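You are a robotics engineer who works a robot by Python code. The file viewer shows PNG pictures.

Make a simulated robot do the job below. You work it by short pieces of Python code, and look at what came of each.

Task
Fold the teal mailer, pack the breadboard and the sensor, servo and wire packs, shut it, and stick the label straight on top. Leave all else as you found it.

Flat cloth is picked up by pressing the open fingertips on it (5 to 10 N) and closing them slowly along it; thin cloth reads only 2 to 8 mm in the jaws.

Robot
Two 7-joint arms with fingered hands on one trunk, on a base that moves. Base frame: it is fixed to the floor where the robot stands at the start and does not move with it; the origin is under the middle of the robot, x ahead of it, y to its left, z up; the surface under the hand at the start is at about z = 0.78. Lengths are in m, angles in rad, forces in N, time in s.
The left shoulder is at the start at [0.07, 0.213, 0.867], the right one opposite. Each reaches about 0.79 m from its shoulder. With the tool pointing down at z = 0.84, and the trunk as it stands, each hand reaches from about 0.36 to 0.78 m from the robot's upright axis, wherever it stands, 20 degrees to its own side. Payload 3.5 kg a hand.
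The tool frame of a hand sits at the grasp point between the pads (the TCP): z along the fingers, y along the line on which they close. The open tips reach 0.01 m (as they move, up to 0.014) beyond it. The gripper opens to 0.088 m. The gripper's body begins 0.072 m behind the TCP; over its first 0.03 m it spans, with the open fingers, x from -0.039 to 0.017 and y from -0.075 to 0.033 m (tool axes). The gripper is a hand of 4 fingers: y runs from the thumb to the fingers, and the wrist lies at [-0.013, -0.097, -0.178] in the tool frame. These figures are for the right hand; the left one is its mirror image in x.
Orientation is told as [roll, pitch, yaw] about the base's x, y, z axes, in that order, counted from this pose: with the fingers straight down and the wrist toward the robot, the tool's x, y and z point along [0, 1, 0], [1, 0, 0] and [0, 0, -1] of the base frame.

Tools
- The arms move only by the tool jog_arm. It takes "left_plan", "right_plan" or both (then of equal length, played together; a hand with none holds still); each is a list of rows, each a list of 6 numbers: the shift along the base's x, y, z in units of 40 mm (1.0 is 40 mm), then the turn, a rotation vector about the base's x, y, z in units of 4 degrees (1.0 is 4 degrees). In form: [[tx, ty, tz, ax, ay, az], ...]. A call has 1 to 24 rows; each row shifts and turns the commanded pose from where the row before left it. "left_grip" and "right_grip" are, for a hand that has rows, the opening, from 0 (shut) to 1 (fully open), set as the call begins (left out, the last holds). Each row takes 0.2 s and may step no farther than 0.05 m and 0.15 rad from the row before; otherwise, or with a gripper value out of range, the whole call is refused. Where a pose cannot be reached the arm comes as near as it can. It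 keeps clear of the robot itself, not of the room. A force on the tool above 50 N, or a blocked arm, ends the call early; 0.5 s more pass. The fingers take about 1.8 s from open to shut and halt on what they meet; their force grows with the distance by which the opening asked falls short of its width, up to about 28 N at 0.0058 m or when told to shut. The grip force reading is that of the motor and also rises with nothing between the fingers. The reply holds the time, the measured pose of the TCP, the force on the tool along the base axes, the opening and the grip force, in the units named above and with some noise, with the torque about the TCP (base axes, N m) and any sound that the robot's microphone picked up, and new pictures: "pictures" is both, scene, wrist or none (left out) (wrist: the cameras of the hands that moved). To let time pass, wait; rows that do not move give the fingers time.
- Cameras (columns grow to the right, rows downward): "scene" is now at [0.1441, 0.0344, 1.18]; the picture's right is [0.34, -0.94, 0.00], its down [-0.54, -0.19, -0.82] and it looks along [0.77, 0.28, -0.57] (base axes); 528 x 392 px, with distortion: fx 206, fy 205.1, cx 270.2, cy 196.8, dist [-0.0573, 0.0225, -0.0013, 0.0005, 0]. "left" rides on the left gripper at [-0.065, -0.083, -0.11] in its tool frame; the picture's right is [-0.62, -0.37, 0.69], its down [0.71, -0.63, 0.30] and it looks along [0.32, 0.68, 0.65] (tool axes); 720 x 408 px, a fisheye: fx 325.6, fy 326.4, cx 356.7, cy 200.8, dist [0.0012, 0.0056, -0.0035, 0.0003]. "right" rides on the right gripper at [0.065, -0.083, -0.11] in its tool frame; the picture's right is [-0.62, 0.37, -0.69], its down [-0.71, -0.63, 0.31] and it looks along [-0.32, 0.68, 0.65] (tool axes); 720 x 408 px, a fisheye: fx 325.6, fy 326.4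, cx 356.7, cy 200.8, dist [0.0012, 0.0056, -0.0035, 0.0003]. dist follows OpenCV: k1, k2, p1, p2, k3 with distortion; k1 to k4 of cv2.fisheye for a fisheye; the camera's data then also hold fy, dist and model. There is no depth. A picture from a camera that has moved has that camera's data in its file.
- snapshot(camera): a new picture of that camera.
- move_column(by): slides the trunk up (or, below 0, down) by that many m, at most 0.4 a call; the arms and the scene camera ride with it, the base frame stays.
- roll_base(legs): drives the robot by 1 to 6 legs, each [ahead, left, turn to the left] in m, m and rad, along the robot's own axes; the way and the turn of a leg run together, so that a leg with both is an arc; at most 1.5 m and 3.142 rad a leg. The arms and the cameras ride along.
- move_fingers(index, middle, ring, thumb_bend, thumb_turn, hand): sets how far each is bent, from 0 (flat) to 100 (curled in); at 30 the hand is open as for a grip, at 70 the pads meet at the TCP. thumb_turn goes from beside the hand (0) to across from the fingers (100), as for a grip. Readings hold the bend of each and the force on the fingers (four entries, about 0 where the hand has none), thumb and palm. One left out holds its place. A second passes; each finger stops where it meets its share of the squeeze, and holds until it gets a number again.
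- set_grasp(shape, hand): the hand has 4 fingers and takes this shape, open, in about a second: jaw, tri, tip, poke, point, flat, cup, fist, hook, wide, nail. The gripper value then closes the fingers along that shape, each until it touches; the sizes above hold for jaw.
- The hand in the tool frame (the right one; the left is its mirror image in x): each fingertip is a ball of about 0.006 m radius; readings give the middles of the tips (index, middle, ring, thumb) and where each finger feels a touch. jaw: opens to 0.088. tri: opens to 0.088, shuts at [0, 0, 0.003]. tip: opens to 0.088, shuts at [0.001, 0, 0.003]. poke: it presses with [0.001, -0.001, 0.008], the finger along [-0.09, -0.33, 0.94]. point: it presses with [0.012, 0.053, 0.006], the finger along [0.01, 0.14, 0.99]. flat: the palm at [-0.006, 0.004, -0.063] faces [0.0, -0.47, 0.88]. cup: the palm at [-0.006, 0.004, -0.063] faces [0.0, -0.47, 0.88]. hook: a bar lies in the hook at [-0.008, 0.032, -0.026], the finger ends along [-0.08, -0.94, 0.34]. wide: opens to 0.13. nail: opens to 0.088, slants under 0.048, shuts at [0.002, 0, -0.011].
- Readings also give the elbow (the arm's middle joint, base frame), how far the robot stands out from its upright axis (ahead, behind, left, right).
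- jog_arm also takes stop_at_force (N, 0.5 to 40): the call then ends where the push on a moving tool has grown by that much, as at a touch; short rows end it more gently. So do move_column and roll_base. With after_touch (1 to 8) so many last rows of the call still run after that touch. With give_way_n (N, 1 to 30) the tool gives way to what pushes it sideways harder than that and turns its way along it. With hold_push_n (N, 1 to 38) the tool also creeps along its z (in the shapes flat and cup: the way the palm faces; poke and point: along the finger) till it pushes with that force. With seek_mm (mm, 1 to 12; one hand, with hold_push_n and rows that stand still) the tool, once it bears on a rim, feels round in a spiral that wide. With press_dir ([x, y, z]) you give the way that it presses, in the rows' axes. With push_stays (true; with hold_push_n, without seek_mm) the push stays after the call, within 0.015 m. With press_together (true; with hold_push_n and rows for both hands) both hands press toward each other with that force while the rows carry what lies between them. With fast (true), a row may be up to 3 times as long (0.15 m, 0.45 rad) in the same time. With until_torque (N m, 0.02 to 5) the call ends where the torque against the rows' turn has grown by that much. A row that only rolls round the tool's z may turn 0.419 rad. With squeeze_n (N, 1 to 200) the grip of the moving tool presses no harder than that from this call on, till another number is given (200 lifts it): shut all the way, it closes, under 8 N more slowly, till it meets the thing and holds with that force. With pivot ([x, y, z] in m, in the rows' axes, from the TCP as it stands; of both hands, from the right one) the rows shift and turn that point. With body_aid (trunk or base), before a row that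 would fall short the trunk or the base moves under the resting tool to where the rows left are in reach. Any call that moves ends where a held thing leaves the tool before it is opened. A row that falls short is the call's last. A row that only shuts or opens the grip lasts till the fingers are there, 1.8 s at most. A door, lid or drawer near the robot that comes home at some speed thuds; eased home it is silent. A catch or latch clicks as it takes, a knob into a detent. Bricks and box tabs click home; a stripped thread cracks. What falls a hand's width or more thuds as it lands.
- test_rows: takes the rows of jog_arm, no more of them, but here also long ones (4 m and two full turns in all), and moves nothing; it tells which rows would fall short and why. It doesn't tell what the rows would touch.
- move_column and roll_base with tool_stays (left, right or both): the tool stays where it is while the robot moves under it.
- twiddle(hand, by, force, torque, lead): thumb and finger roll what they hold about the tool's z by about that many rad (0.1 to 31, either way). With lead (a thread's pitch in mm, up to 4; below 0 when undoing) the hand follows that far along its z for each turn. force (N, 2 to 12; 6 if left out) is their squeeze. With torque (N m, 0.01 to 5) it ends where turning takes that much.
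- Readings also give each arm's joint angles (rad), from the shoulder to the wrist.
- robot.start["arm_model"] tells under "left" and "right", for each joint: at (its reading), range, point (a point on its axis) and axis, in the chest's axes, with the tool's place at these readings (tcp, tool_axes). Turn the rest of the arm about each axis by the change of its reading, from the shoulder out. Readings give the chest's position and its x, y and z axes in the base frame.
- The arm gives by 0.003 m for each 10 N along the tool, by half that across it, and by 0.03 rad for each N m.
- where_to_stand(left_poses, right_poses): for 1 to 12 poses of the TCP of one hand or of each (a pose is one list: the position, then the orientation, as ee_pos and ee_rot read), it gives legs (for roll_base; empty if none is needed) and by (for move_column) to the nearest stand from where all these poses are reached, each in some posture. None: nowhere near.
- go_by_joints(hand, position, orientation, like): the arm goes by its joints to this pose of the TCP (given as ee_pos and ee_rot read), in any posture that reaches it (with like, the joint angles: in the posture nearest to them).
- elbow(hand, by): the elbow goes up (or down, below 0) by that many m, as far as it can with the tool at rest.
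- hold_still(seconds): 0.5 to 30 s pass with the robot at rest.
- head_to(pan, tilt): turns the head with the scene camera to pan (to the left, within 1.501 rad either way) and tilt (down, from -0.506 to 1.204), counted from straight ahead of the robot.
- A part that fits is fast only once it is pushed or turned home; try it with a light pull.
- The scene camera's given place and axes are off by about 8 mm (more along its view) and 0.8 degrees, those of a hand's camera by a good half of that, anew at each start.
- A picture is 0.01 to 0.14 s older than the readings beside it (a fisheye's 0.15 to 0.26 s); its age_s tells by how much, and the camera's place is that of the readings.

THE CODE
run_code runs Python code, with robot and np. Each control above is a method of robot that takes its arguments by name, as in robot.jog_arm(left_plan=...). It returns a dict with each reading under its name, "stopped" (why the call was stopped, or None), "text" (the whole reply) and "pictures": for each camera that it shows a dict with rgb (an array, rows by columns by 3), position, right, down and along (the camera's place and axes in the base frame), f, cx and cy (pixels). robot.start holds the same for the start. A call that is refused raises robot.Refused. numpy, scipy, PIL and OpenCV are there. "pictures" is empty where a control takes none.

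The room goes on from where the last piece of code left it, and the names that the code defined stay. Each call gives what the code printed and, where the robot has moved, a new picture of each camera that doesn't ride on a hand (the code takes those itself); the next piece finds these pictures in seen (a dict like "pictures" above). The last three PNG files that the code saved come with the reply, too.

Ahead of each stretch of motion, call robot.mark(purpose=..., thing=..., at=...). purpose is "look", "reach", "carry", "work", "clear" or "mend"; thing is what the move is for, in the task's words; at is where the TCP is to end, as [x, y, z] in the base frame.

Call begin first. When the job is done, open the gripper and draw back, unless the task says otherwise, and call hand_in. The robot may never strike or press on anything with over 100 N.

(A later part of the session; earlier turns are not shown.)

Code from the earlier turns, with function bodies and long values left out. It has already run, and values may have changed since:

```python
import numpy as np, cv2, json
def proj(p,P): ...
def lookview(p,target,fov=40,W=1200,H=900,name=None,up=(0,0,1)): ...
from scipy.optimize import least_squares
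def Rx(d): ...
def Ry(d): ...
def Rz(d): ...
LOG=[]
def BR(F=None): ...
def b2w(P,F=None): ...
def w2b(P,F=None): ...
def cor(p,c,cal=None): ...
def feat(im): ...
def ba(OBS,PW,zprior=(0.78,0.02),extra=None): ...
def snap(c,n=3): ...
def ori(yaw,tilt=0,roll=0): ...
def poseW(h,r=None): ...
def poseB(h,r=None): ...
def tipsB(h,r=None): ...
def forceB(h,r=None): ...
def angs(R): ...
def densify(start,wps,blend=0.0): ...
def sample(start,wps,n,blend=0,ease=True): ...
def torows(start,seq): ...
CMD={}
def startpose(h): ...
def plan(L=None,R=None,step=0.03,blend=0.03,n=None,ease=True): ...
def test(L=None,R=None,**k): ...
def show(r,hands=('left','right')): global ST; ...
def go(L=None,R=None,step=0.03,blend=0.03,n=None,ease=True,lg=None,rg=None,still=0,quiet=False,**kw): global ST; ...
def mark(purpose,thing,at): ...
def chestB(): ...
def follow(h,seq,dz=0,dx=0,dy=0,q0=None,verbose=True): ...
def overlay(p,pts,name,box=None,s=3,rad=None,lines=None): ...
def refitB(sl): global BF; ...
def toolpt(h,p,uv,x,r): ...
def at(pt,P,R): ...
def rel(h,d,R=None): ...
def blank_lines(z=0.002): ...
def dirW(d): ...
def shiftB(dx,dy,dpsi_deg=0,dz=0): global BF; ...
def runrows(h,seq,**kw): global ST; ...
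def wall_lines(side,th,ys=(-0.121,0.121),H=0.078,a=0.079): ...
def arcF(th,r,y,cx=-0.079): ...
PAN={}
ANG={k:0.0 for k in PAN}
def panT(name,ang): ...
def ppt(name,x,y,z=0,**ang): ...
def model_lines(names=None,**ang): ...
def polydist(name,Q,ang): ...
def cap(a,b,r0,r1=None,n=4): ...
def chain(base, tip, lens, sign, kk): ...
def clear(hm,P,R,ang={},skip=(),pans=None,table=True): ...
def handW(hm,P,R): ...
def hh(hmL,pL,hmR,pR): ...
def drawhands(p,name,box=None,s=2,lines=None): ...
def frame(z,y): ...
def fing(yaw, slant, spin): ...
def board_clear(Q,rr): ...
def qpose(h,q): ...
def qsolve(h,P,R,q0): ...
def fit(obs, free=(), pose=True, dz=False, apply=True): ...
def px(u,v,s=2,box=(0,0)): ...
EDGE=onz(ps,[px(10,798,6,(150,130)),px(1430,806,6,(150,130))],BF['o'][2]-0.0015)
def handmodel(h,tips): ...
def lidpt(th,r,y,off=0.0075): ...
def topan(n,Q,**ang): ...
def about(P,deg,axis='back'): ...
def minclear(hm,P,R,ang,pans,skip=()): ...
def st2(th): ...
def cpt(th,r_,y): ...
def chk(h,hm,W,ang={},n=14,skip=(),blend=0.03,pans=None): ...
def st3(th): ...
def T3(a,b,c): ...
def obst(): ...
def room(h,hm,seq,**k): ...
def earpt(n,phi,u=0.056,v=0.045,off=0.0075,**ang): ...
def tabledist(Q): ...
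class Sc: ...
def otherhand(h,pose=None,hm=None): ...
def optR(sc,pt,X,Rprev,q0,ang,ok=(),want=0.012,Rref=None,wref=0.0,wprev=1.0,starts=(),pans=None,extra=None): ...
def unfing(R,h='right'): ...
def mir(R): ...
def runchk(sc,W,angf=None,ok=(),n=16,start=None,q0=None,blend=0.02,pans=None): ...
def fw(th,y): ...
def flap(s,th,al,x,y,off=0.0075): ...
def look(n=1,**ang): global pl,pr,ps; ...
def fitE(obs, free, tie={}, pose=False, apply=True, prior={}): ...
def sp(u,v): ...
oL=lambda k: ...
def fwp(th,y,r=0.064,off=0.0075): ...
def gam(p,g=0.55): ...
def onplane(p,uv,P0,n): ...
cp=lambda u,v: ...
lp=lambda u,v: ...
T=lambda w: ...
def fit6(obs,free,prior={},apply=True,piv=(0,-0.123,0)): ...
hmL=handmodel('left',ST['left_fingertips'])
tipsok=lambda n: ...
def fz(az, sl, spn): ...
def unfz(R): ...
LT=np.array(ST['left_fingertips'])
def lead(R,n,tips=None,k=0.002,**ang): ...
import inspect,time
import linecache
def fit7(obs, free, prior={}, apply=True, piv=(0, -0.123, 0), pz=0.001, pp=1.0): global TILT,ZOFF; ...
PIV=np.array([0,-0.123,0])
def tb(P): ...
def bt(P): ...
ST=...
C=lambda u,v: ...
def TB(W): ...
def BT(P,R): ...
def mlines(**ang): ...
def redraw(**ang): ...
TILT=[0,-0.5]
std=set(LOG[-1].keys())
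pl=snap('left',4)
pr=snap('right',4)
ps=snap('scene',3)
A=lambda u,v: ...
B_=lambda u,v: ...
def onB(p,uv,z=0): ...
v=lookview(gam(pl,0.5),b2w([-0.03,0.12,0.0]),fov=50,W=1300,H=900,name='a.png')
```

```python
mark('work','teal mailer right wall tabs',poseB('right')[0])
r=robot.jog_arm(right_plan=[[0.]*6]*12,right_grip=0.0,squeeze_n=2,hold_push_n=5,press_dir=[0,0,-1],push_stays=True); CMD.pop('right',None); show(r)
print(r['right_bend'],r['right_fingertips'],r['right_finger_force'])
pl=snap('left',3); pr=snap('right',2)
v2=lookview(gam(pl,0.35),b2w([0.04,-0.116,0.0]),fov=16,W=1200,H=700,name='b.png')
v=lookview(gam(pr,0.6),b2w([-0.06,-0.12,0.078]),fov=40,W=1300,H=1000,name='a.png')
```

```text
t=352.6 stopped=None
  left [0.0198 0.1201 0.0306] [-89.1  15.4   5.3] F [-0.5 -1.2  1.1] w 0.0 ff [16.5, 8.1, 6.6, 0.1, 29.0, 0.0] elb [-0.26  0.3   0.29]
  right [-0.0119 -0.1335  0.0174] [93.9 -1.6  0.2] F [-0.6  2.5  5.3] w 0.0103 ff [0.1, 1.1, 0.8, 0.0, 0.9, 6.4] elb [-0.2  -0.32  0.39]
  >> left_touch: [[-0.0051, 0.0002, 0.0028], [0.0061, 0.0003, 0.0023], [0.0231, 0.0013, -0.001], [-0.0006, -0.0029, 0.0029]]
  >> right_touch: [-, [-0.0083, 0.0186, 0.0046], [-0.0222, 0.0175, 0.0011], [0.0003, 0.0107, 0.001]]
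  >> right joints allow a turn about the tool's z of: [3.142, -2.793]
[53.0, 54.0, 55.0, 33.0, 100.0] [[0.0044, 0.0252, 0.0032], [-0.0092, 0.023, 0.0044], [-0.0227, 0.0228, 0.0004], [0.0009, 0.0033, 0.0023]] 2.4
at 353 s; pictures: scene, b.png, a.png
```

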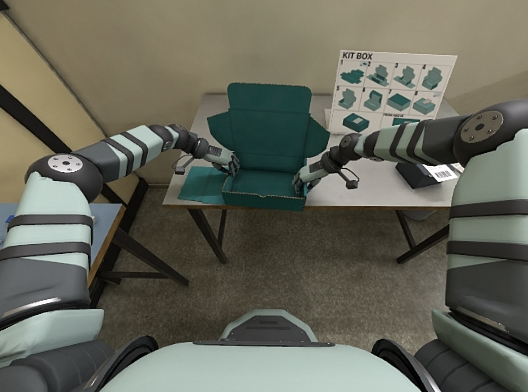

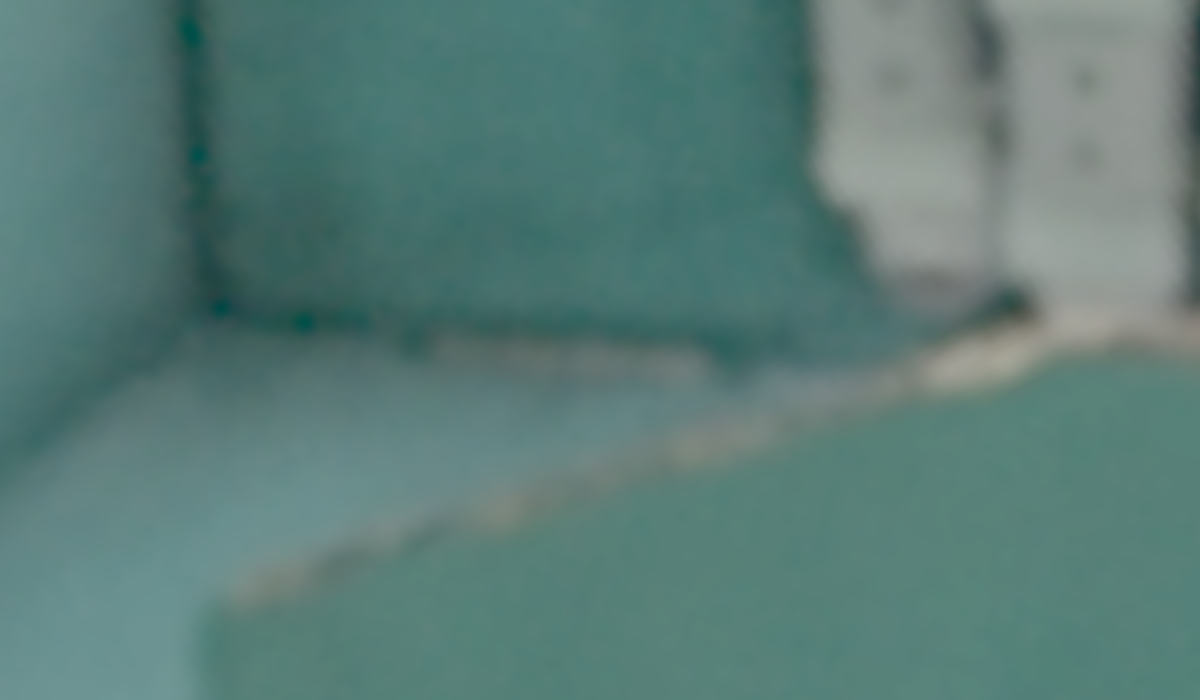

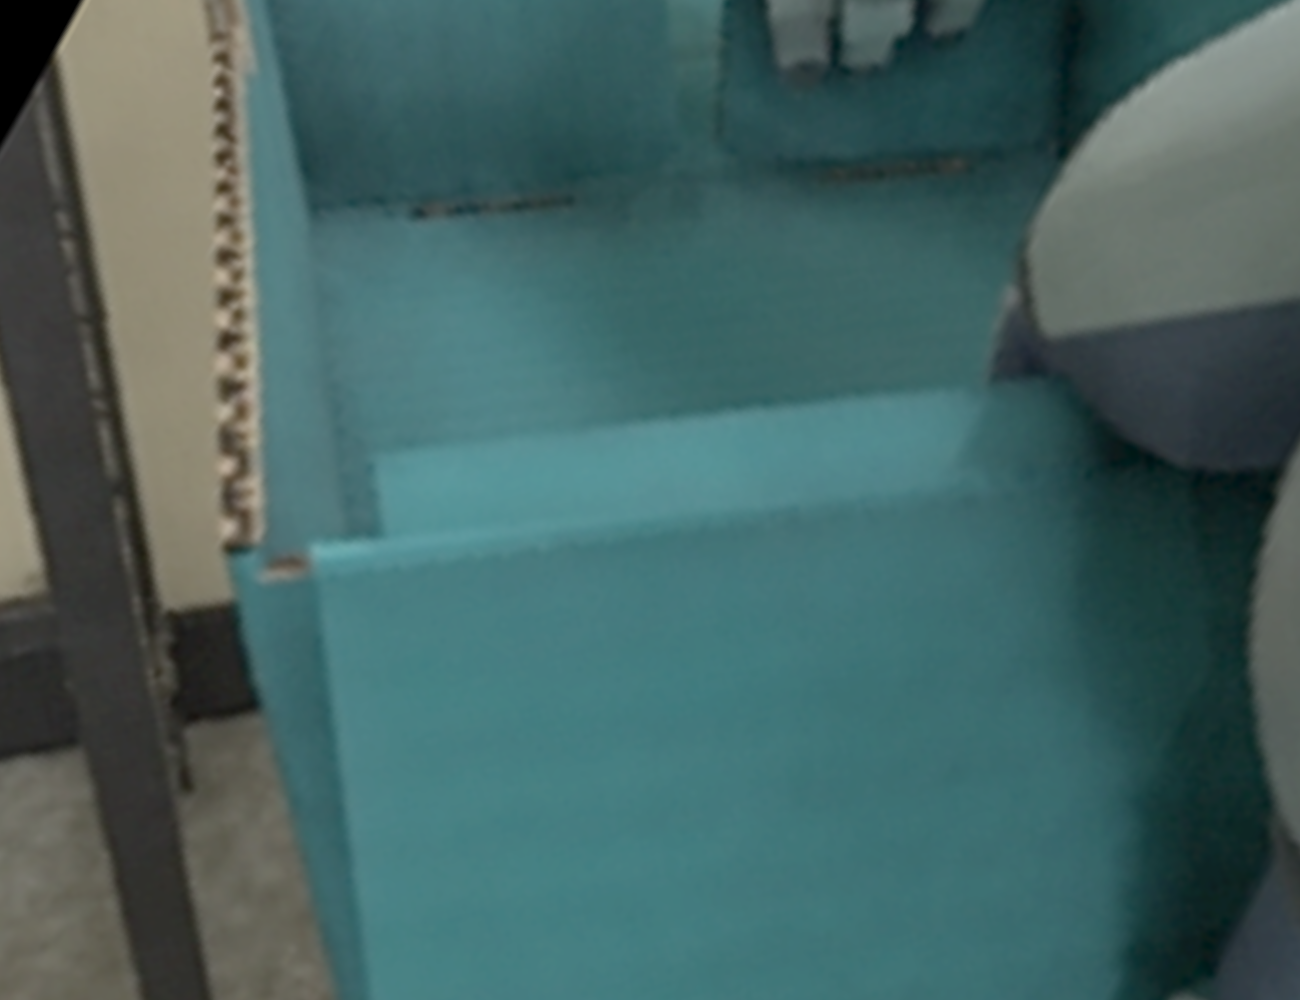

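```python
r=robot.jog_arm(right_plan=[[0.]*6]*10,hold_push_n=28,press_dir=[0,0,-1],push_stays=True); CMD.pop('right',None); show(r)
print(r['right_bend'],r['right_fingertips'],r['right_finger_force'],r['right_mean force'])
pl=snap('left',3); pr=snap('right',2)
v2=lookview(gam(pl,0.35),b2w([0.04,-0.116,0.0]),fov=16,W=1200,H=700,name='b.png')
v=lookview(gam(pr,0.6),b2w([-0.06,-0.12,0.078]),fov=40,W=1300,H=1000,name='a.png')
```

```text
t=354.9 stopped=None
  left [0.0177 0.1204 0.0292] [-89.2  15.4   5.4] F [ 0.9 -1.8 -0.8] w 0.0 ff [16.3, 7.4, 6.7, 0.1, 28.7, 0.1] elb [-0.26  0.3   0.29]
  right [-0.0124 -0.1302  0.0151] [94.3 -0.6 -0.5] F [-2.8  0.  28.1] w 0.0101 ff [0.0, 0.3, 0.9, 0.1, 1.7, 27.9] elb [-0.19 -0.32  0.39]
  >> left_touch: [[-0.005, 0.0005, 0.0028], [0.0073, -0.0005, 0.0027], [0.0229, -0.0002, -0.0009], [-0.0013, -0.0033, 0.0033]]
  >> right_touch: [-, -, [-0.0228, 0.0165, 0.001], [0.0003, 0.0076, 0.002]]
  >> right joints allow a turn about the tool's z of: [3.142, -2.793]
  >> heard: click, click
[53.0, 55.0, 57.0, 33.0, 100.0] [[0.0044, 0.0252, 0.0032], [-0.0099, 0.0221, 0.0027], [-0.0229, 0.0211, 0.0004], [0.0015, 0.0024, 0.0024]] 2.1 [-1.44, 0.43, 24.21]
at 355 s; pictures: scene, b.png, a.png
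```

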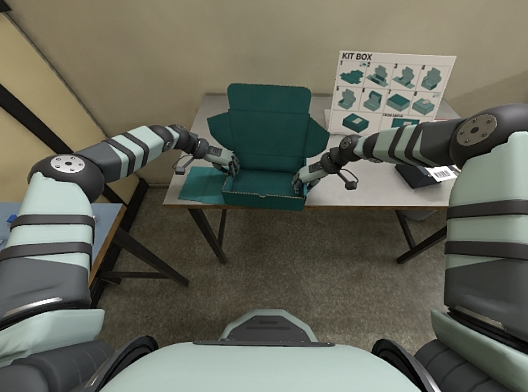

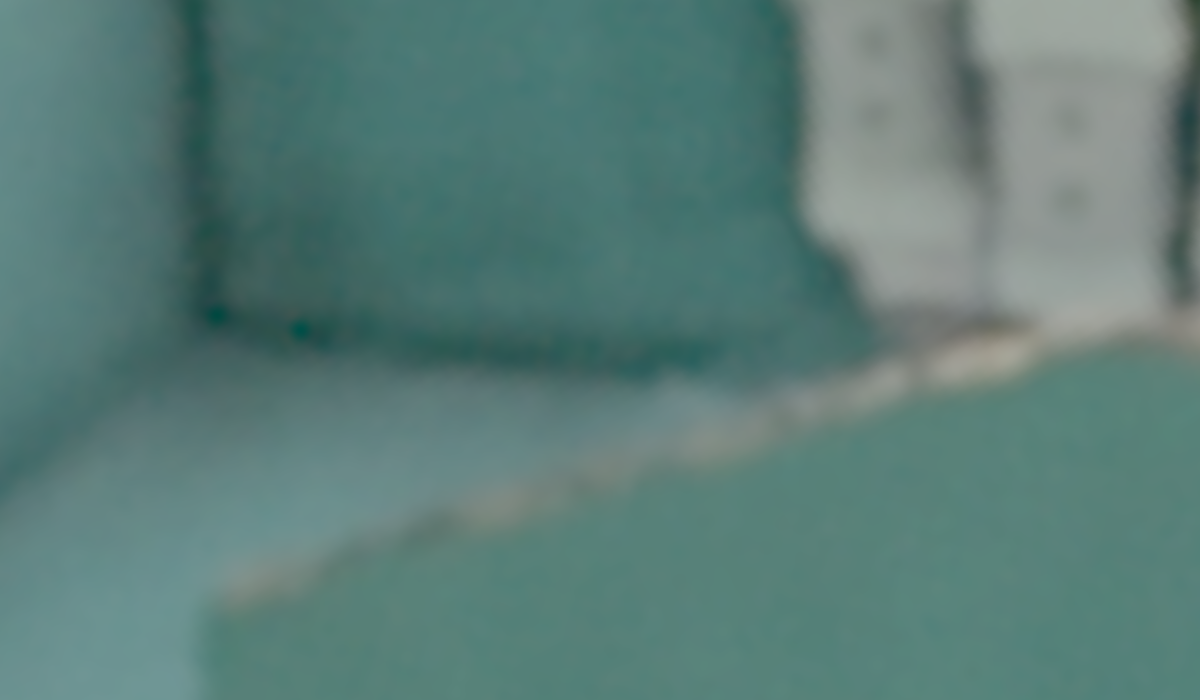

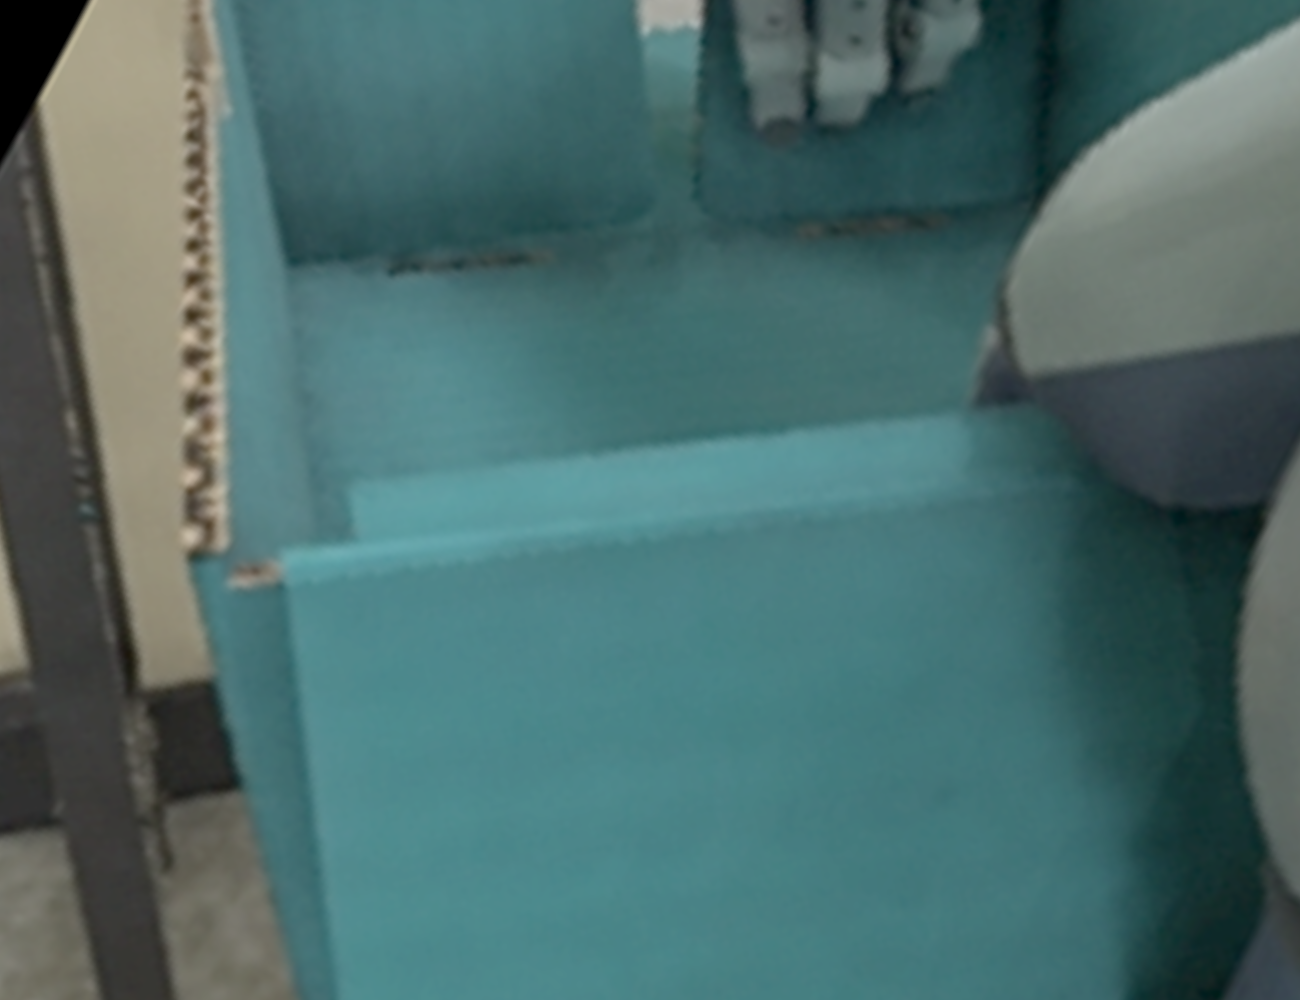

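```python
from scipy.ndimage import map_coordinates
def robspheres():
    out=[]
    for h in ('left','right'):
        Q,rr=otherhand(h); out.append(np.c_[b2w(Q),rr])
    return np.concatenate(out)
def robmask(p,S_=None,grow=1.15):
    S_=robspheres() if S_ is None else S_; m=np.zeros(p['rgb'].shape[:2],np.uint8)
    for s in S_:
        d=s[:3]-p['position']; n=np.linalg.norm(d)
        if n<s[3]*grow+0.012: continue
        a=d/n; u=np.cross(a,[0.3,0.2,0.9]); u/=np.linalg.norm(u); v=np.cross(a,u); t=np.linspace(0,6.28,14)[:,None]
        uv=proj(p,s[:3]+(s[3]*grow+0.003)*(np.cos(t)*u+np.sin(t)*v))
        if uv.min()>-2000 and abs(uv).max()<3000: cv2.fillPoly(m,[uv.round().astype(np.int32)],1)
    return m
def edgepts(n,ds=0.008):
    V=np.array(PAN[n][3],float); Pp=[];Tt=[]
    for a,b in zip(V,np.roll(V,-1,0)):
        l=np.linalg.norm(b-a); k=max(1,int(round(l/ds)))
        for i in range(k): Pp.append(a+(b-a)*(i+0.5)/k); Tt.append((b-a)/l*(l>0.012))
    return np.c_[Pp,np.zeros(len(Pp))],np.c_[Tt,np.zeros(len(Pp))]
def autofit(free,pics=None,prior={},flat=False,rng=(7,4,3),apply=True,verbose=True,skip=(),pose=True,name=None):
    global TILT,ZOFF
    pics=pics or [ps,pl,pr]; E={n:edgepts(n) for n in PAN}; S_=robspheres(); RM=[robmask(p,S_) for p in pics]
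    x=np.r_[0,0,0,TILT[0],TILT[1],ZOFF,[ANG[k] for k in free]]; x0=x.copy()
    def world(x,n,Q):
        R,t=panT(n,dict(zip(free,x[6:]))); return b2w((((Q@R.T+t)-PIV)@(Rx(x[3])@Ry(x[4])).T+PIV)@Rz(x[2]).T+[x[0],x[1],x[5]])
    for it,rg in enumerate(rng):
        O=[]
        for p,rm in zip(pics,RM):
            H,W=rm.shape; m=np.zeros((H,W),np.uint8); k=1 if p['model']!='fisheye' else 2
            for n in PAN:
                V=np.array(PAN[n][3],float); V=np.concatenate([np.linspace(a,b,12,endpoint=False) for a,b in zip(V,np.roll(V,-1,0))]); uv=proj(p,world(x,n,np.c_[V,np.zeros(len(V))])); uv=uv[uv[:,0]>-2000]
                if len(uv)>2: cv2.fillPoly(m,[(uv*16).round().astype(np.int32)],1,shift=4)
            im=p['rgb'].astype(float); teal=(im[...,1]-im[...,0])/(im[...,1]+im[...,0]+12)
            for n in PAN:
                if n in skip: continue
                Q,T=E[n]; uv=proj(p,world(x,n,Q)); tv=proj(p,world(x,n,Q+T*0.001))-uv; ln=np.linalg.norm(tv,axis=1); ok=(ln>0.05)&(uv[:,0]>12)&(uv[:,0]<W-12)&(uv[:,1]>12)&(uv[:,1]<H-12)
                for i in np.where(ok)[0]:
                    nv=np.array([tv[i,1],-tv[i,0]])/ln[i]; g=lambda im_,s:map_coordinates(im_,(uv[i]+np.atleast_1d(s)[:,None]*nv)[:,::-1].T,order=1,mode='nearest')
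                    a,b=g(m,np.array([-2.,-3.5])*k**.5).min(),g(m,np.array([2.,3.5])*k**.5).min(); a2,b2=g(m,np.array([-2.,-3.5])*k**.5).max(),g(m,np.array([2.,3.5])*k**.5).max()
                    if b==1 and a2==0: nv=-nv
                    elif not(a==1 and b2==0): continue
                    if g(rm,np.array([-3.,0,3])).max()>0: continue
                    s=np.arange(-rg*k-2,rg*k+2.1,0.5); tl=g(teal,s); c=np.where((tl[:-1]>0.12)&(tl[1:]<=0.12))[0]
                    if len(c)!=1 or tl[max(c[0]-4,0)]<0.17: continue
                    s0=s[c[0]]; s2=s0+np.arange(-2.5,2.6,0.25); C_=np.stack([g(im[...,j],s2) for j in range(3)],1); d=C_[-1]-C_[0]
                    if np.linalg.norm(d)<25: continue
                    w=np.clip((C_-C_[0])@d/(d@d),0,1); se=s2[0]+(1-w).sum()*0.25-0.125
                    th=0.001*p['f']/np.linalg.norm(world(x,n,Q[i])-p['position'])
                    O.append((id(p),n,Q[i],uv[i]+(se-0.6*th)*nv,nv,1/(0.6 if k==1 else 1.3)))
        G={}
        for o in O: G.setdefault((o[0],o[1]),[]).append(o)
        G=[([p for p in pics if id(p)==kk[0]][0],kk[1],*[np.array([o[j] for o in v]) for j in (2,3,4,5)]) for kk,v in G.items()]
        def f(x):
            res=[((proj(p,world(x,n,Q))-U)*N).sum(1)*w*0.5 for p,n,Q,U,N,w in G]; an=dict(zip(free,x[6:]))
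            return np.r_[np.concatenate(res),(x[:3]-x0[:3])/(np.array([.02,.02,10]) if pose else np.array([1e-5,1e-5,1e-3])),(x[3]-(0 if flat else x0[3]))/(0.05 if flat else 5),x[4]/(0.05 if flat else 0.5),x[5]/(0.0003 if flat else 0.0007),(x[6:]-x0[6:])/15,[(an[k_]-v)/s_ for k_,(v,s_) in prior.items()]]
        s=least_squares(f,x,x_scale=np.r_[.001,.001,.5,.5,.5,.001,np.ones(len(free))],loss='soft_l1',f_scale=0.7,max_nfev=25); x=s.x
    if verbose: print('shift',x[:2].round(4),'turn %.2f roll %.2f pitch %.2f z %.4f'%tuple(x[2:6]),dict(zip(free,x[6:].round(1).tolist())),'n',[sum(len(g[2]) for g in G if g[0] is p) for p in pics],'med',np.median(abs(s.fun)).round(2))
    if apply: shiftB(x[0],x[1],x[2]); ANG.update(dict(zip(free,x[6:]))); TILT=[x[3],x[4]]; ZOFF=x[5]
def snapall(n=1):
    global ps,pl,pr
    ps=snap('scene',n); pl=snap('left',n); pr=snap('right',n)
def draw(which='s',box=(160,60,360,230),s=5,**ang):
    T=[b2w(t) for h in ('left','right') for t in tipsB(h)]; Ls=mlines(**ang)
    if 's' in which: overlay(gam(ps,0.8),T,'a.png',box=box,s=s,lines=Ls)
    if 'l' in which: overlay(gam(pl,0.65),[],'b.png',s=1.5,lines=Ls)
    if 'r' in which: overlay(gam(pr,0.65),[],'c.png',s=1.5,lines=Ls)
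ANG.update(outR=90,brR=90,inR=90,back=89,fearL=92,bearL=94,front=86)
snapall(2); t0=time.time()
autofit(['front','back','lid','tuck','wingL','wingR','outL'],prior={'outL':(0,0.5),'tuck':(0,1)},skip=('brR','inR','fearR','bearR')); print(time.time()-t0)
draw('slr')
```

```text
shift [-0.0041  0.0023] turn 1.24 roll 0.04 pitch -0.35 z -0.0022 {'front': 86.8, 'back': 87.6, 'lid': 0.9, 'tuck': -1.8, 'wingL': 4.4, 'wingR': 31.0, 'outL': -0.2} n [201, 93, 126] med 0.23
5.742493391036987
at 355 s; pictures: a.png, b.png, c.png
```

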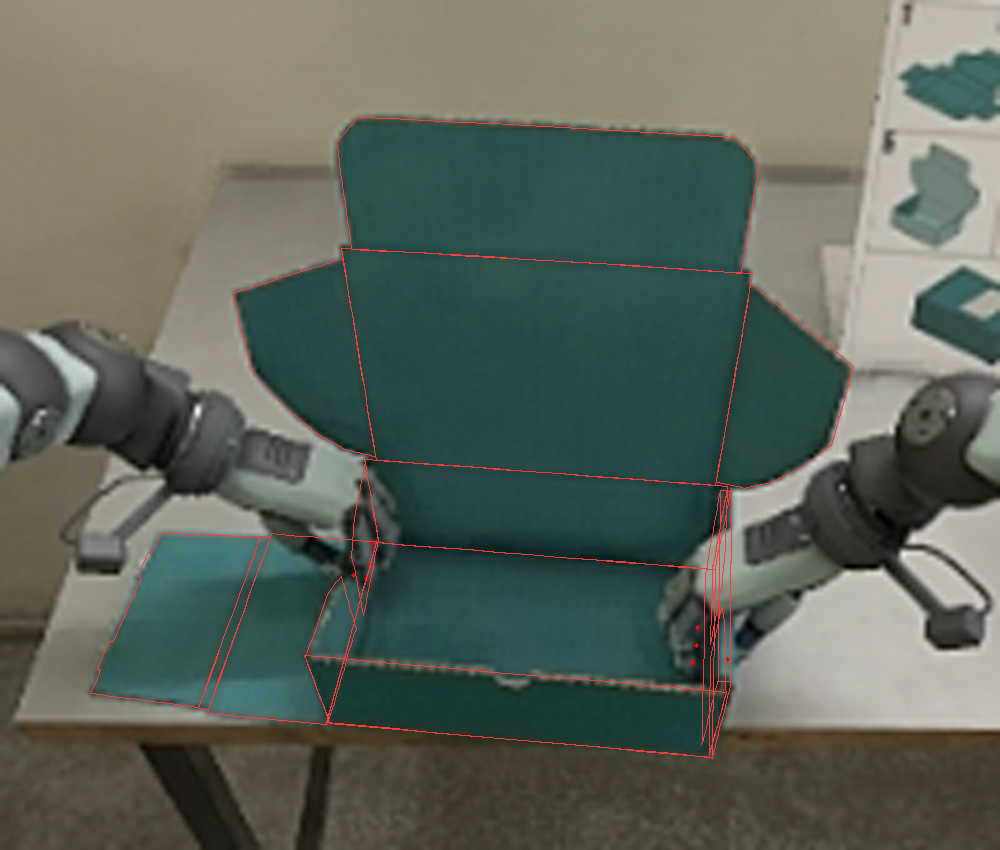

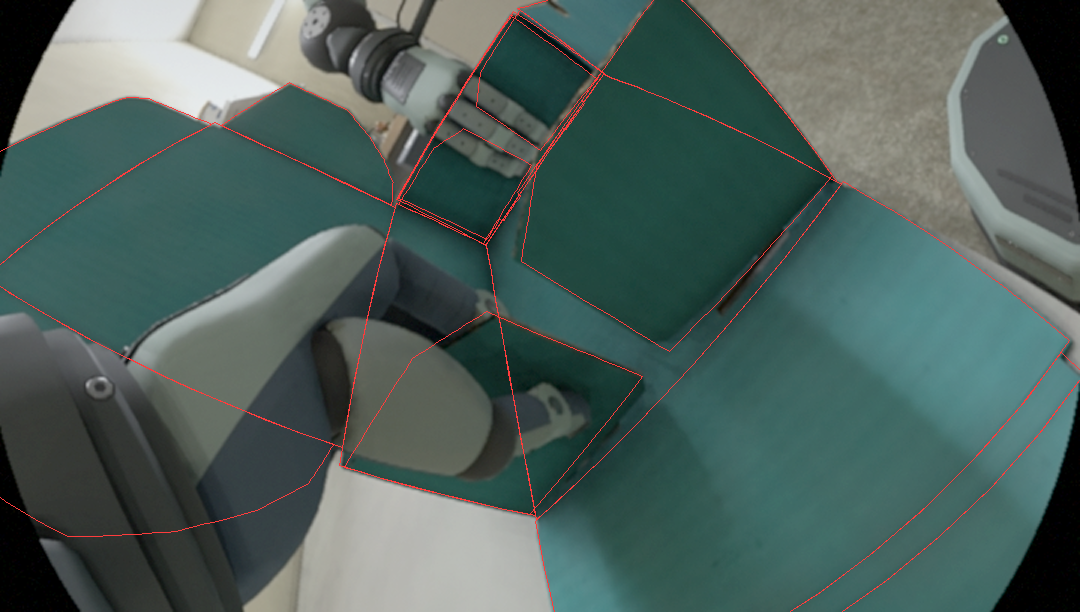

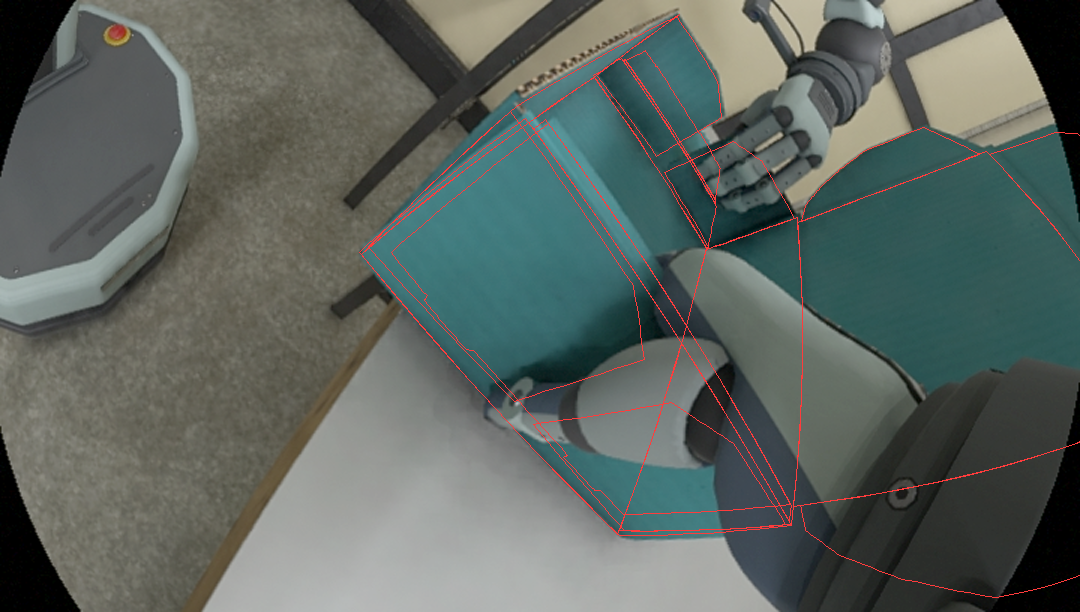

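```python
ZOFF=-0.001; TILT=[0,0]
scL=Sc('left',hmL,otherhand('right')); TH=LT[3]; q=np.array(ST['left_joint angles']); WT=[]
for phi,o in ((100,(-92,13,9)),(125,(-96,10,15)),(148,(-99,8,21)),(168,(-101,7,25))):
    R=ori(*o); X=earpt('bearL',phi,u=0.057,v=0.052,off=0.0075); P,R=at(TH,X,R); WT.append((P,R))
    q,e,mg,D=scL.ev(P,R,q,dict(bearL=phi),[('thumbtip','bearL')]); print(phi,X.round(3),P,round(e,4),mg.min().round(2),mg.argmin()+1,scL.worst(D,4),(P+R@LT[2]).round(3))
print(poseB('left')[0],angs(poseB('left')[1]))
```

```text
100 [0.024 0.118 0.054] [0.0215 0.0703 0.0667] 0.0002 0.88 2 [(5.1, 'bearL', 'thumb'), (22.7, 'fearL', 'thumb'), (26.2, 'wingL', 'wrist'), (32.9, 'lid', 'ringtip')] [0.043 0.022 0.082]
125 [0.03  0.094 0.054] [0.0245 0.0459 0.0638] 0.0 0.84 2 [(6.2, 'bearL', 'thumb'), (31.7, 'fearL', 'thumb'), (33.7, 'wingL', 'wrist'), (33.9, 'back', 'ringtip')] [ 0.042 -0.004  0.079]
148 [0.045 0.077 0.053] [0.0362 0.0282 0.0614] 0.0 0.81 2 [(7.7, 'bearL', 'thumb'), (25.5, 'back', 'ringtip'), (25.6, 'lid', 'ringtip'), (33.0, 'wingL', 'wrist')] [ 0.05  -0.023  0.077]
168 [0.062 0.067 0.053] [0.0518 0.0186 0.0597] 0.0 0.76 2 [(8.3, 'bearL', 'thumb'), (12.2, 'back', 'thumbtip'), (12.6, 'lid', 'ringtip'), (24.5, 'wingL', 'wrist')] [ 0.064 -0.033  0.076]
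[0.0243 0.1176 0.0292] [-90.5  15.4   5.4]
at 355 s; pictures: none, as the robot has not moved
```

```python
mark('work','teal mailer back-left ear',WT[-1][0])
CMD.pop('right',None); CMD.pop('left',None)
r=go(L=[WT[0]],R=[rel('right',[0,0,0.002])],n=9,lg=1.0,rg=0.0,squeeze_n=14)
r=go(L=WT[1:3]+[((WT[2][0]+WT[3][0])/2,WT[3][1])],step=0.014,blend=0.012,quiet=True)
r=go(L=[WT[3]],n=3,stop_at_force=2.0)
print(topan('bearL',bt(tipsB('left'))[3],bearL=168))
snapall(); draw('slr',bearL=168)
```

```text
t=357.9 stopped=None
  left [0.0234 0.0707 0.067 ] [-91.6  13.3   8.7] F [-0.2  1.1 -0.3] w 0.0857 ff [0.1, 0.0, 0.0, 0.1, 0.3, 0.0] elb [-0.25  0.3   0.32]
  right [-0.0111 -0.1328  0.015 ] [92.8 -0.7 -0.5] F [-0.   0.4 23.7] w 0.0088 ff [4.8, 3.8, 1.8, 0.0, 11.9, 27.8] elb [-0.2  -0.32  0.38]
  >> right_touch: [[0.005, 0.0178, 0.0034], [-0.0084, 0.0173, 0.0027], [-0.0234, 0.0178, -0.0002], [0.0013, 0.0073, 0.001]]
  >> left joints allow a turn about the tool's z of: [0.873, -3.316]
  >> right joints allow a turn about the tool's z of: [3.142, -2.793]
t=361.5 stopped=None
  left [0.0538 0.0175 0.0608] [-100.6    7.2   25.2] F [-1.2  0.7 -0.8] w 0.0792 ff [0.1, 0.0, 0.1, 0.0, 0.7, 0.0] elb [-0.23  0.27  0.32]
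  >> left_touch: [-, -, -, [0.0048, -0.0515, 0.0073]]
  >> right_touch: [[0.0044, 0.0173, 0.0032], [-0.009, 0.0169, 0.0028], [-0.0218, 0.0165, 0.0001], [0.0011, 0.0079, 0.0005]]
  >> left joints allow a turn about the tool's z of: [2.094, -2.269]
[ 0.1325  0.1823 -0.0055]
at 363 s; pictures: scene, a.png, b.png, c.png
```

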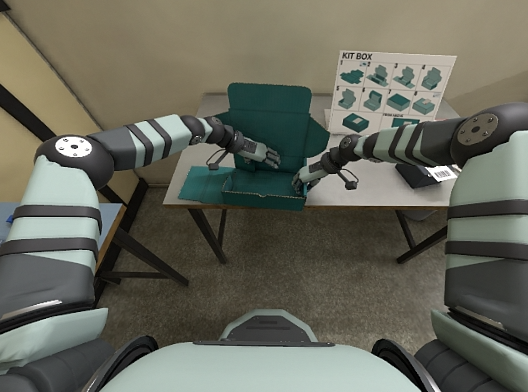

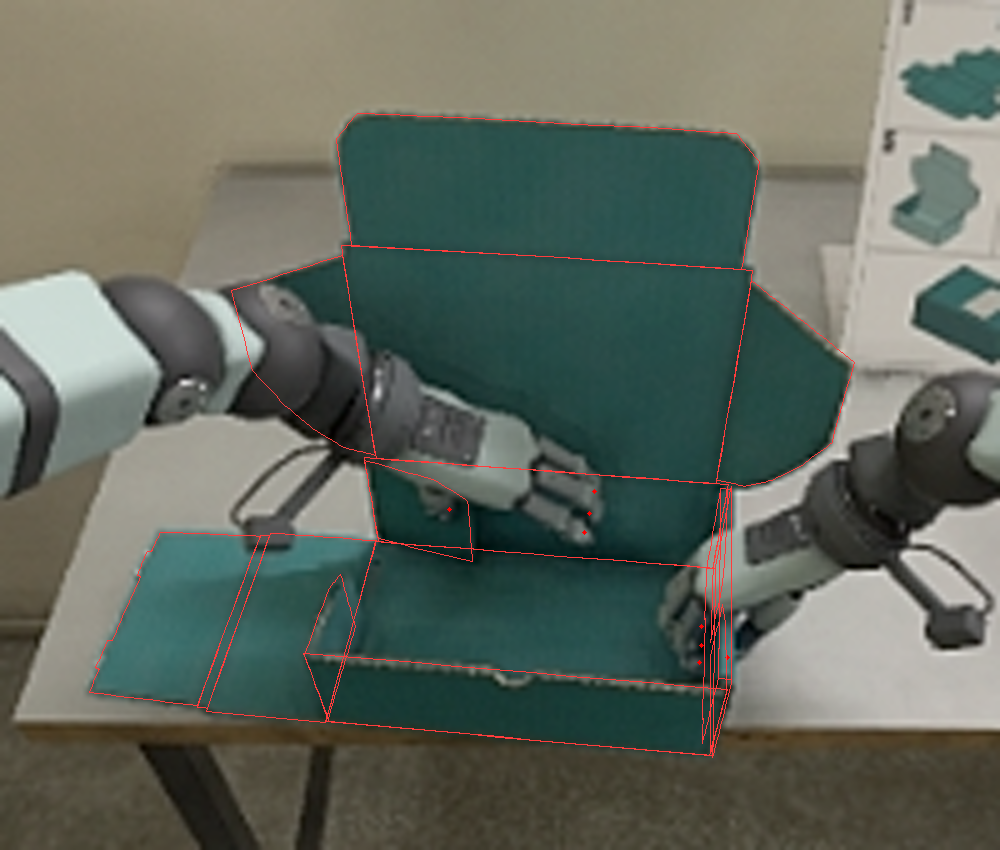

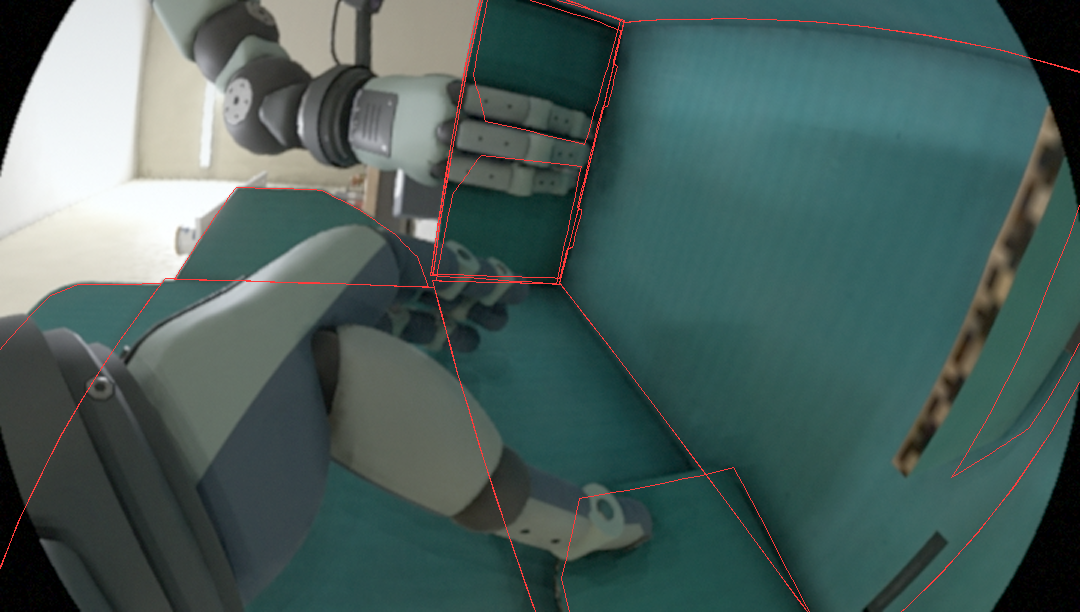

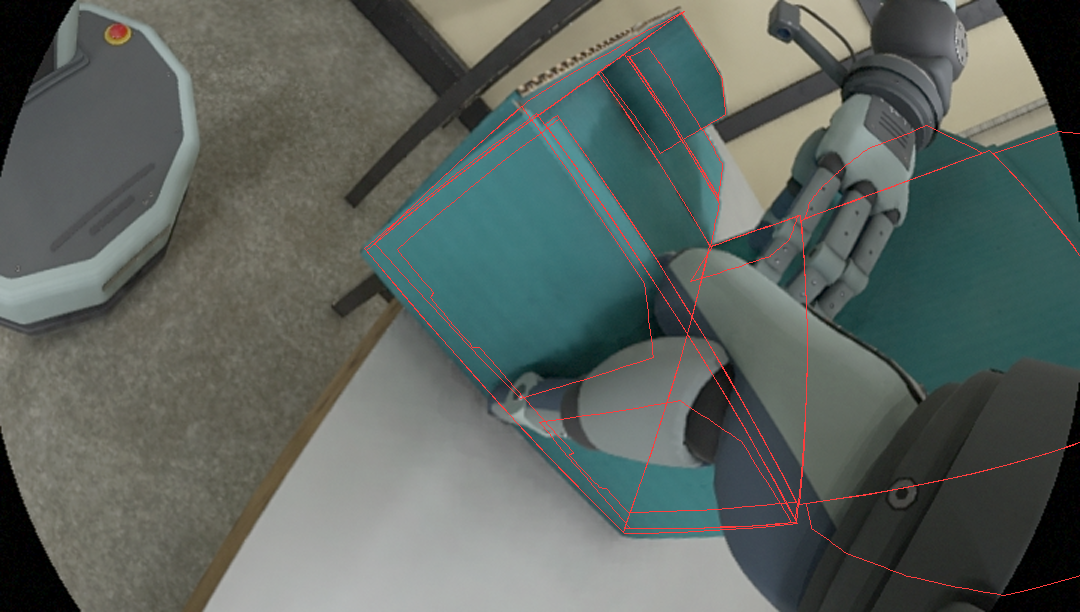

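```python
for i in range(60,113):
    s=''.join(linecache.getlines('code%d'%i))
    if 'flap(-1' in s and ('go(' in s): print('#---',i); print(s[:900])
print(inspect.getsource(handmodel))
for uv in ((18,722),(120,452),(218,172)): print(onplane(ps,px(*uv,5,(160,60)),[0,0,-0.002],np.array([0,0,1.])))
print(chestB()[0],w2b(EDGE))
```

```text
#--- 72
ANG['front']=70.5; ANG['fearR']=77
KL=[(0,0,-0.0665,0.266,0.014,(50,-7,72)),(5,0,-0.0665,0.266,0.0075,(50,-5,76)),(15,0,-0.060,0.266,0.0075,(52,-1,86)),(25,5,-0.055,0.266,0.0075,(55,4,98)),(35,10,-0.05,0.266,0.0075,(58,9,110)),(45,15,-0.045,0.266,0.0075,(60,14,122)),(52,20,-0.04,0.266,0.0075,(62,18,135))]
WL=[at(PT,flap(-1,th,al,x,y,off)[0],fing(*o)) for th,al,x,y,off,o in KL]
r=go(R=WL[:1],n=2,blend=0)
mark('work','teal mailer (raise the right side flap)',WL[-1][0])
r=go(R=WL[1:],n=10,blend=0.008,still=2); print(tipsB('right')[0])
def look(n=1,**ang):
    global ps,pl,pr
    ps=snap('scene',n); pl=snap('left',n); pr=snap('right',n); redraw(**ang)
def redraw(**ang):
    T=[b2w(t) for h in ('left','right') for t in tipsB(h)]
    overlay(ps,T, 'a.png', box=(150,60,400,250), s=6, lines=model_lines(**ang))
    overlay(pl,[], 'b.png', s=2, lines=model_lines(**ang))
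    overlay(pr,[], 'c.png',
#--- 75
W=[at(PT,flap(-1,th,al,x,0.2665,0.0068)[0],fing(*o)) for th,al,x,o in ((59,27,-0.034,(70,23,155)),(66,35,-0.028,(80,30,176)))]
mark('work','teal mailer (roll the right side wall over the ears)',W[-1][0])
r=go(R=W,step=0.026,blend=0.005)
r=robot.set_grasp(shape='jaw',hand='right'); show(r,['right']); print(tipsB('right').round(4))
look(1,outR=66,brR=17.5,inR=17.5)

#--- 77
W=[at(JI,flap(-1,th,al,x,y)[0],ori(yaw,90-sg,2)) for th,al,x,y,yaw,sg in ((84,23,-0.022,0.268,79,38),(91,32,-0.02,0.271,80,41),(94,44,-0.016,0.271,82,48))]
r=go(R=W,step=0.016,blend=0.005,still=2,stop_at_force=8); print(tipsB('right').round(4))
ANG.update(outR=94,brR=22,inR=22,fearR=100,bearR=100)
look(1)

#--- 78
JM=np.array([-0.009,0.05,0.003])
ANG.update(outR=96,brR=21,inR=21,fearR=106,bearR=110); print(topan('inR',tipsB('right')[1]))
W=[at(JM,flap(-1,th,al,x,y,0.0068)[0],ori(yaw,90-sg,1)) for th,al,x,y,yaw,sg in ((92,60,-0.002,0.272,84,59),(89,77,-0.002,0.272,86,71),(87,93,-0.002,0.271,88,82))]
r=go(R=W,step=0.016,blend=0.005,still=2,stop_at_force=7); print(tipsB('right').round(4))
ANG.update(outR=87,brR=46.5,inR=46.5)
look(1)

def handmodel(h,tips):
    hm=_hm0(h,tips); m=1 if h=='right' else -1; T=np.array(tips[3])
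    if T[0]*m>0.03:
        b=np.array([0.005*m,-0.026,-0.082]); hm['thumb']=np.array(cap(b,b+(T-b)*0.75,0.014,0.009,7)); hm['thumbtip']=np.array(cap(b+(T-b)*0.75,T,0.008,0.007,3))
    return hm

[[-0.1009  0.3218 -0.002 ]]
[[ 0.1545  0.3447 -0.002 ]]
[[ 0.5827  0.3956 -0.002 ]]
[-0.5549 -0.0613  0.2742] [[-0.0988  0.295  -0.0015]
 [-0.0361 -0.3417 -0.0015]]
at 363 s; pictures: none, as the robot has not moved
```

```python
def tbr(P,ro): return (np.asarray(P,float)-PIV)@Rx(ro).T+PIV+[0,0,ZOFF]
def btr(P,ro): return (np.asarray(P,float)-PIV-[0,0,ZOFF])@Rx(ro)+PIV
_polydist=globals().get('_polydist',polydist); ROLLCHK=[0]
def polydist(n,Q,ang): return _polydist(n,btr(Q,ROLLCHK[0]) if ROLLCHK[0] else Q,ang)
def flapL(th,al): return dict(outL=th,brL=al/2,inL=al/2)
def onflap(th,al,sg,y,x=0.0,az=-90,spin=0,gap=0.0,hm=hmL,tip=None):
    tip=LT[1] if tip is None else tip
    a=flapL(th,al); R=fz(az,sg,spin); P,_=at(tip,ppt('inL',x,y,-0.02,**a),R); nz=panT('inL',a)[0][:,2]
    S_=np.concatenate([hm[k] for k in ('idx','mid','ring','idxtip','midtip','ringtip')])
    for _ in range(25): P=P+nz*0.7*((_polydist('inL',P+S_[:,:3]@R.T,a)-S_[:,3]).min()-gap)
    return P,R
ANG.update(bearL=88,fearL=90,back=87.5)
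print(topan('inL',[[0,0.25,0.01]]),_polydist('inL',np.array([[0,0.25,0.01],[0,0.25,-0.01]]),{}))
STG=[(20,0,0,2,0.25),(16,12,0,8,0.252),(11,28,0,16,0.254),(6,46,2,22,0.256),(2,64,5,27,0.258),(0,80,10,32,0.26),(0,90,22,40,0.263),(0,91,42,50,0.266),(0,90,62,61,0.268),(0,90,82,72,0.269),(0,90,102,80,0.269),(0,90,122,85,0.268),(0,90,138,87,0.267)]
q=np.array(ST['left_joint angles']); WFl=[]
for ro,th,al,sg,y in STG:
    P,R=onflap(th,al,sg,y,x=-0.002); P=tbr(P,ro); R=Rx(ro)@R; WFl.append((P,R)); ROLLCHK[0]=ro
    for _ in range(2): q,e,mg,D=scL.ev(P,R,q,flapL(th,al),[(k,'inL') for k in ('idx','mid','ring','idxtip','midtip','ringtip')])
    print((ro,th,al,sg),P.round(3),round(e,4),mg.min().round(2),mg.argmin()+1,scL.worst(D,3),(P+R@LT[1]).round(3),(P+R@LT[3]).round(3))
ROLLCHK[0]=0
```

```text
[[0.     0.25   0.0105]] [0.0105 0.0079]
(20, 0, 0, 2) [-0.011  0.253  0.069] 0.0394 0.15 6 [(5.1, 'table', 'wrist'), (35.8, 'brL', 'midtip'), (38.3, 'inL', 'palm')] [-0.002  0.232  0.114] [-0.01   0.271  0.022]
(16, 12, 0, 8) [-0.011  0.256  0.073] 0.037 0.15 6 [(16.1, 'table', 'wrist'), (37.3, 'brL', 'midtip'), (41.8, 'inL', 'palm')] [-0.002  0.233  0.117] [-0.011  0.275  0.027]
(11, 28, 0, 16) [-0.011  0.251  0.078] 0.0302 0.15 6 [(27.7, 'table', 'thumbtip'), (38.7, 'brL', 'midtip'), (45.6, 'outL', 'midtip')] [-0.002  0.226  0.122] [-0.011  0.273  0.033]
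(6, 46, 2, 22) [-0.011  0.234  0.083] 0.0208 0.15 6 [(33.0, 'table', 'thumbtip'), (40.5, 'brL', 'midtip'), (47.5, 'outL', 'midtip')] [-0.002  0.208  0.126] [-0.011  0.257  0.039]
(2, 64, 5, 27) [-0.011  0.208  0.088] 0.0075 0.15 6 [(38.0, 'table', 'thumbtip'), (42.2, 'brL', 'idxtip'), (49.2, 'outL', 'idxtip')] [-0.002  0.181  0.13 ] [-0.011  0.231  0.043]
(0, 80, 10, 32) [-0.011  0.174  0.094] 0.0 0.31 6 [(42.9, 'brL', 'idxtip'), (45.4, 'table', 'thumbtip'), (50.0, 'outL', 'idxtip')] [-0.002  0.145  0.135] [-0.011  0.199  0.051]
(0, 90, 22, 40) [-0.011  0.143  0.101] 0.0 0.54 6 [(42.5, 'outL', 'thumbtip'), (44.5, 'fearL', 'thumbtip'), (45.2, 'brL', 'thumbtip')] [-0.002  0.109  0.138] [-0.011  0.174  0.062]
(0, 91, 42, 50) [-0.011  0.126  0.101] 0.0002 0.7 6 [(33.0, 'outL', 'thumbtip'), (33.9, 'fearL', 'thumbtip'), (34.6, 'brL', 'thumbtip')] [-0.002  0.086  0.131] [-0.011  0.163  0.068]
(0, 90, 62, 61) [-0.011  0.116  0.097] 0.0002 0.82 6 [(27.5, 'outL', 'thumbtip'), (28.5, 'brL', 'thumbtip'), (30.1, 'fearL', 'thumbtip')] [-0.002  0.071  0.119] [-0.011  0.159  0.072]
(0, 90, 82, 72) [-0.011  0.109  0.087] 0.0001 0.92 6 [(24.0, 'outL', 'thumbtip'), (25.6, 'brL', 'thumbtip'), (26.4, 'fearL', 'thumbtip')] [-0.002  0.06   0.099] [-0.011  0.156  0.07 ]
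(0, 90, 102, 80) [-0.011  0.107  0.072] 0.0 0.91 2 [(24.3, 'outL', 'thumbtip'), (26.3, 'fearL', 'thumbtip'), (27.4, 'brL', 'thumbtip')] [-0.002  0.057  0.078] [-0.011  0.156  0.062]
(0, 90, 122, 85) [-0.011  0.113  0.056] 0.0 0.86 2 [(28.4, 'brL', 'thumb'), (28.4, 'outL', 'thumb'), (32.6, 'fearL', 'thumbtip')] [-0.002  0.062  0.057] [-0.011  0.162  0.05 ]
(0, 90, 138, 87) [-0.011  0.122  0.043] 0.0 0.85 2 [(25.6, 'inL', 'palm'), (25.8, 'brL', 'palm'), (30.5, 'outL', 'thumb')] [-0.002  0.071  0.043] [-0.011  0.171  0.039]
at 363 s; pictures: none, as the robot has not moved
```

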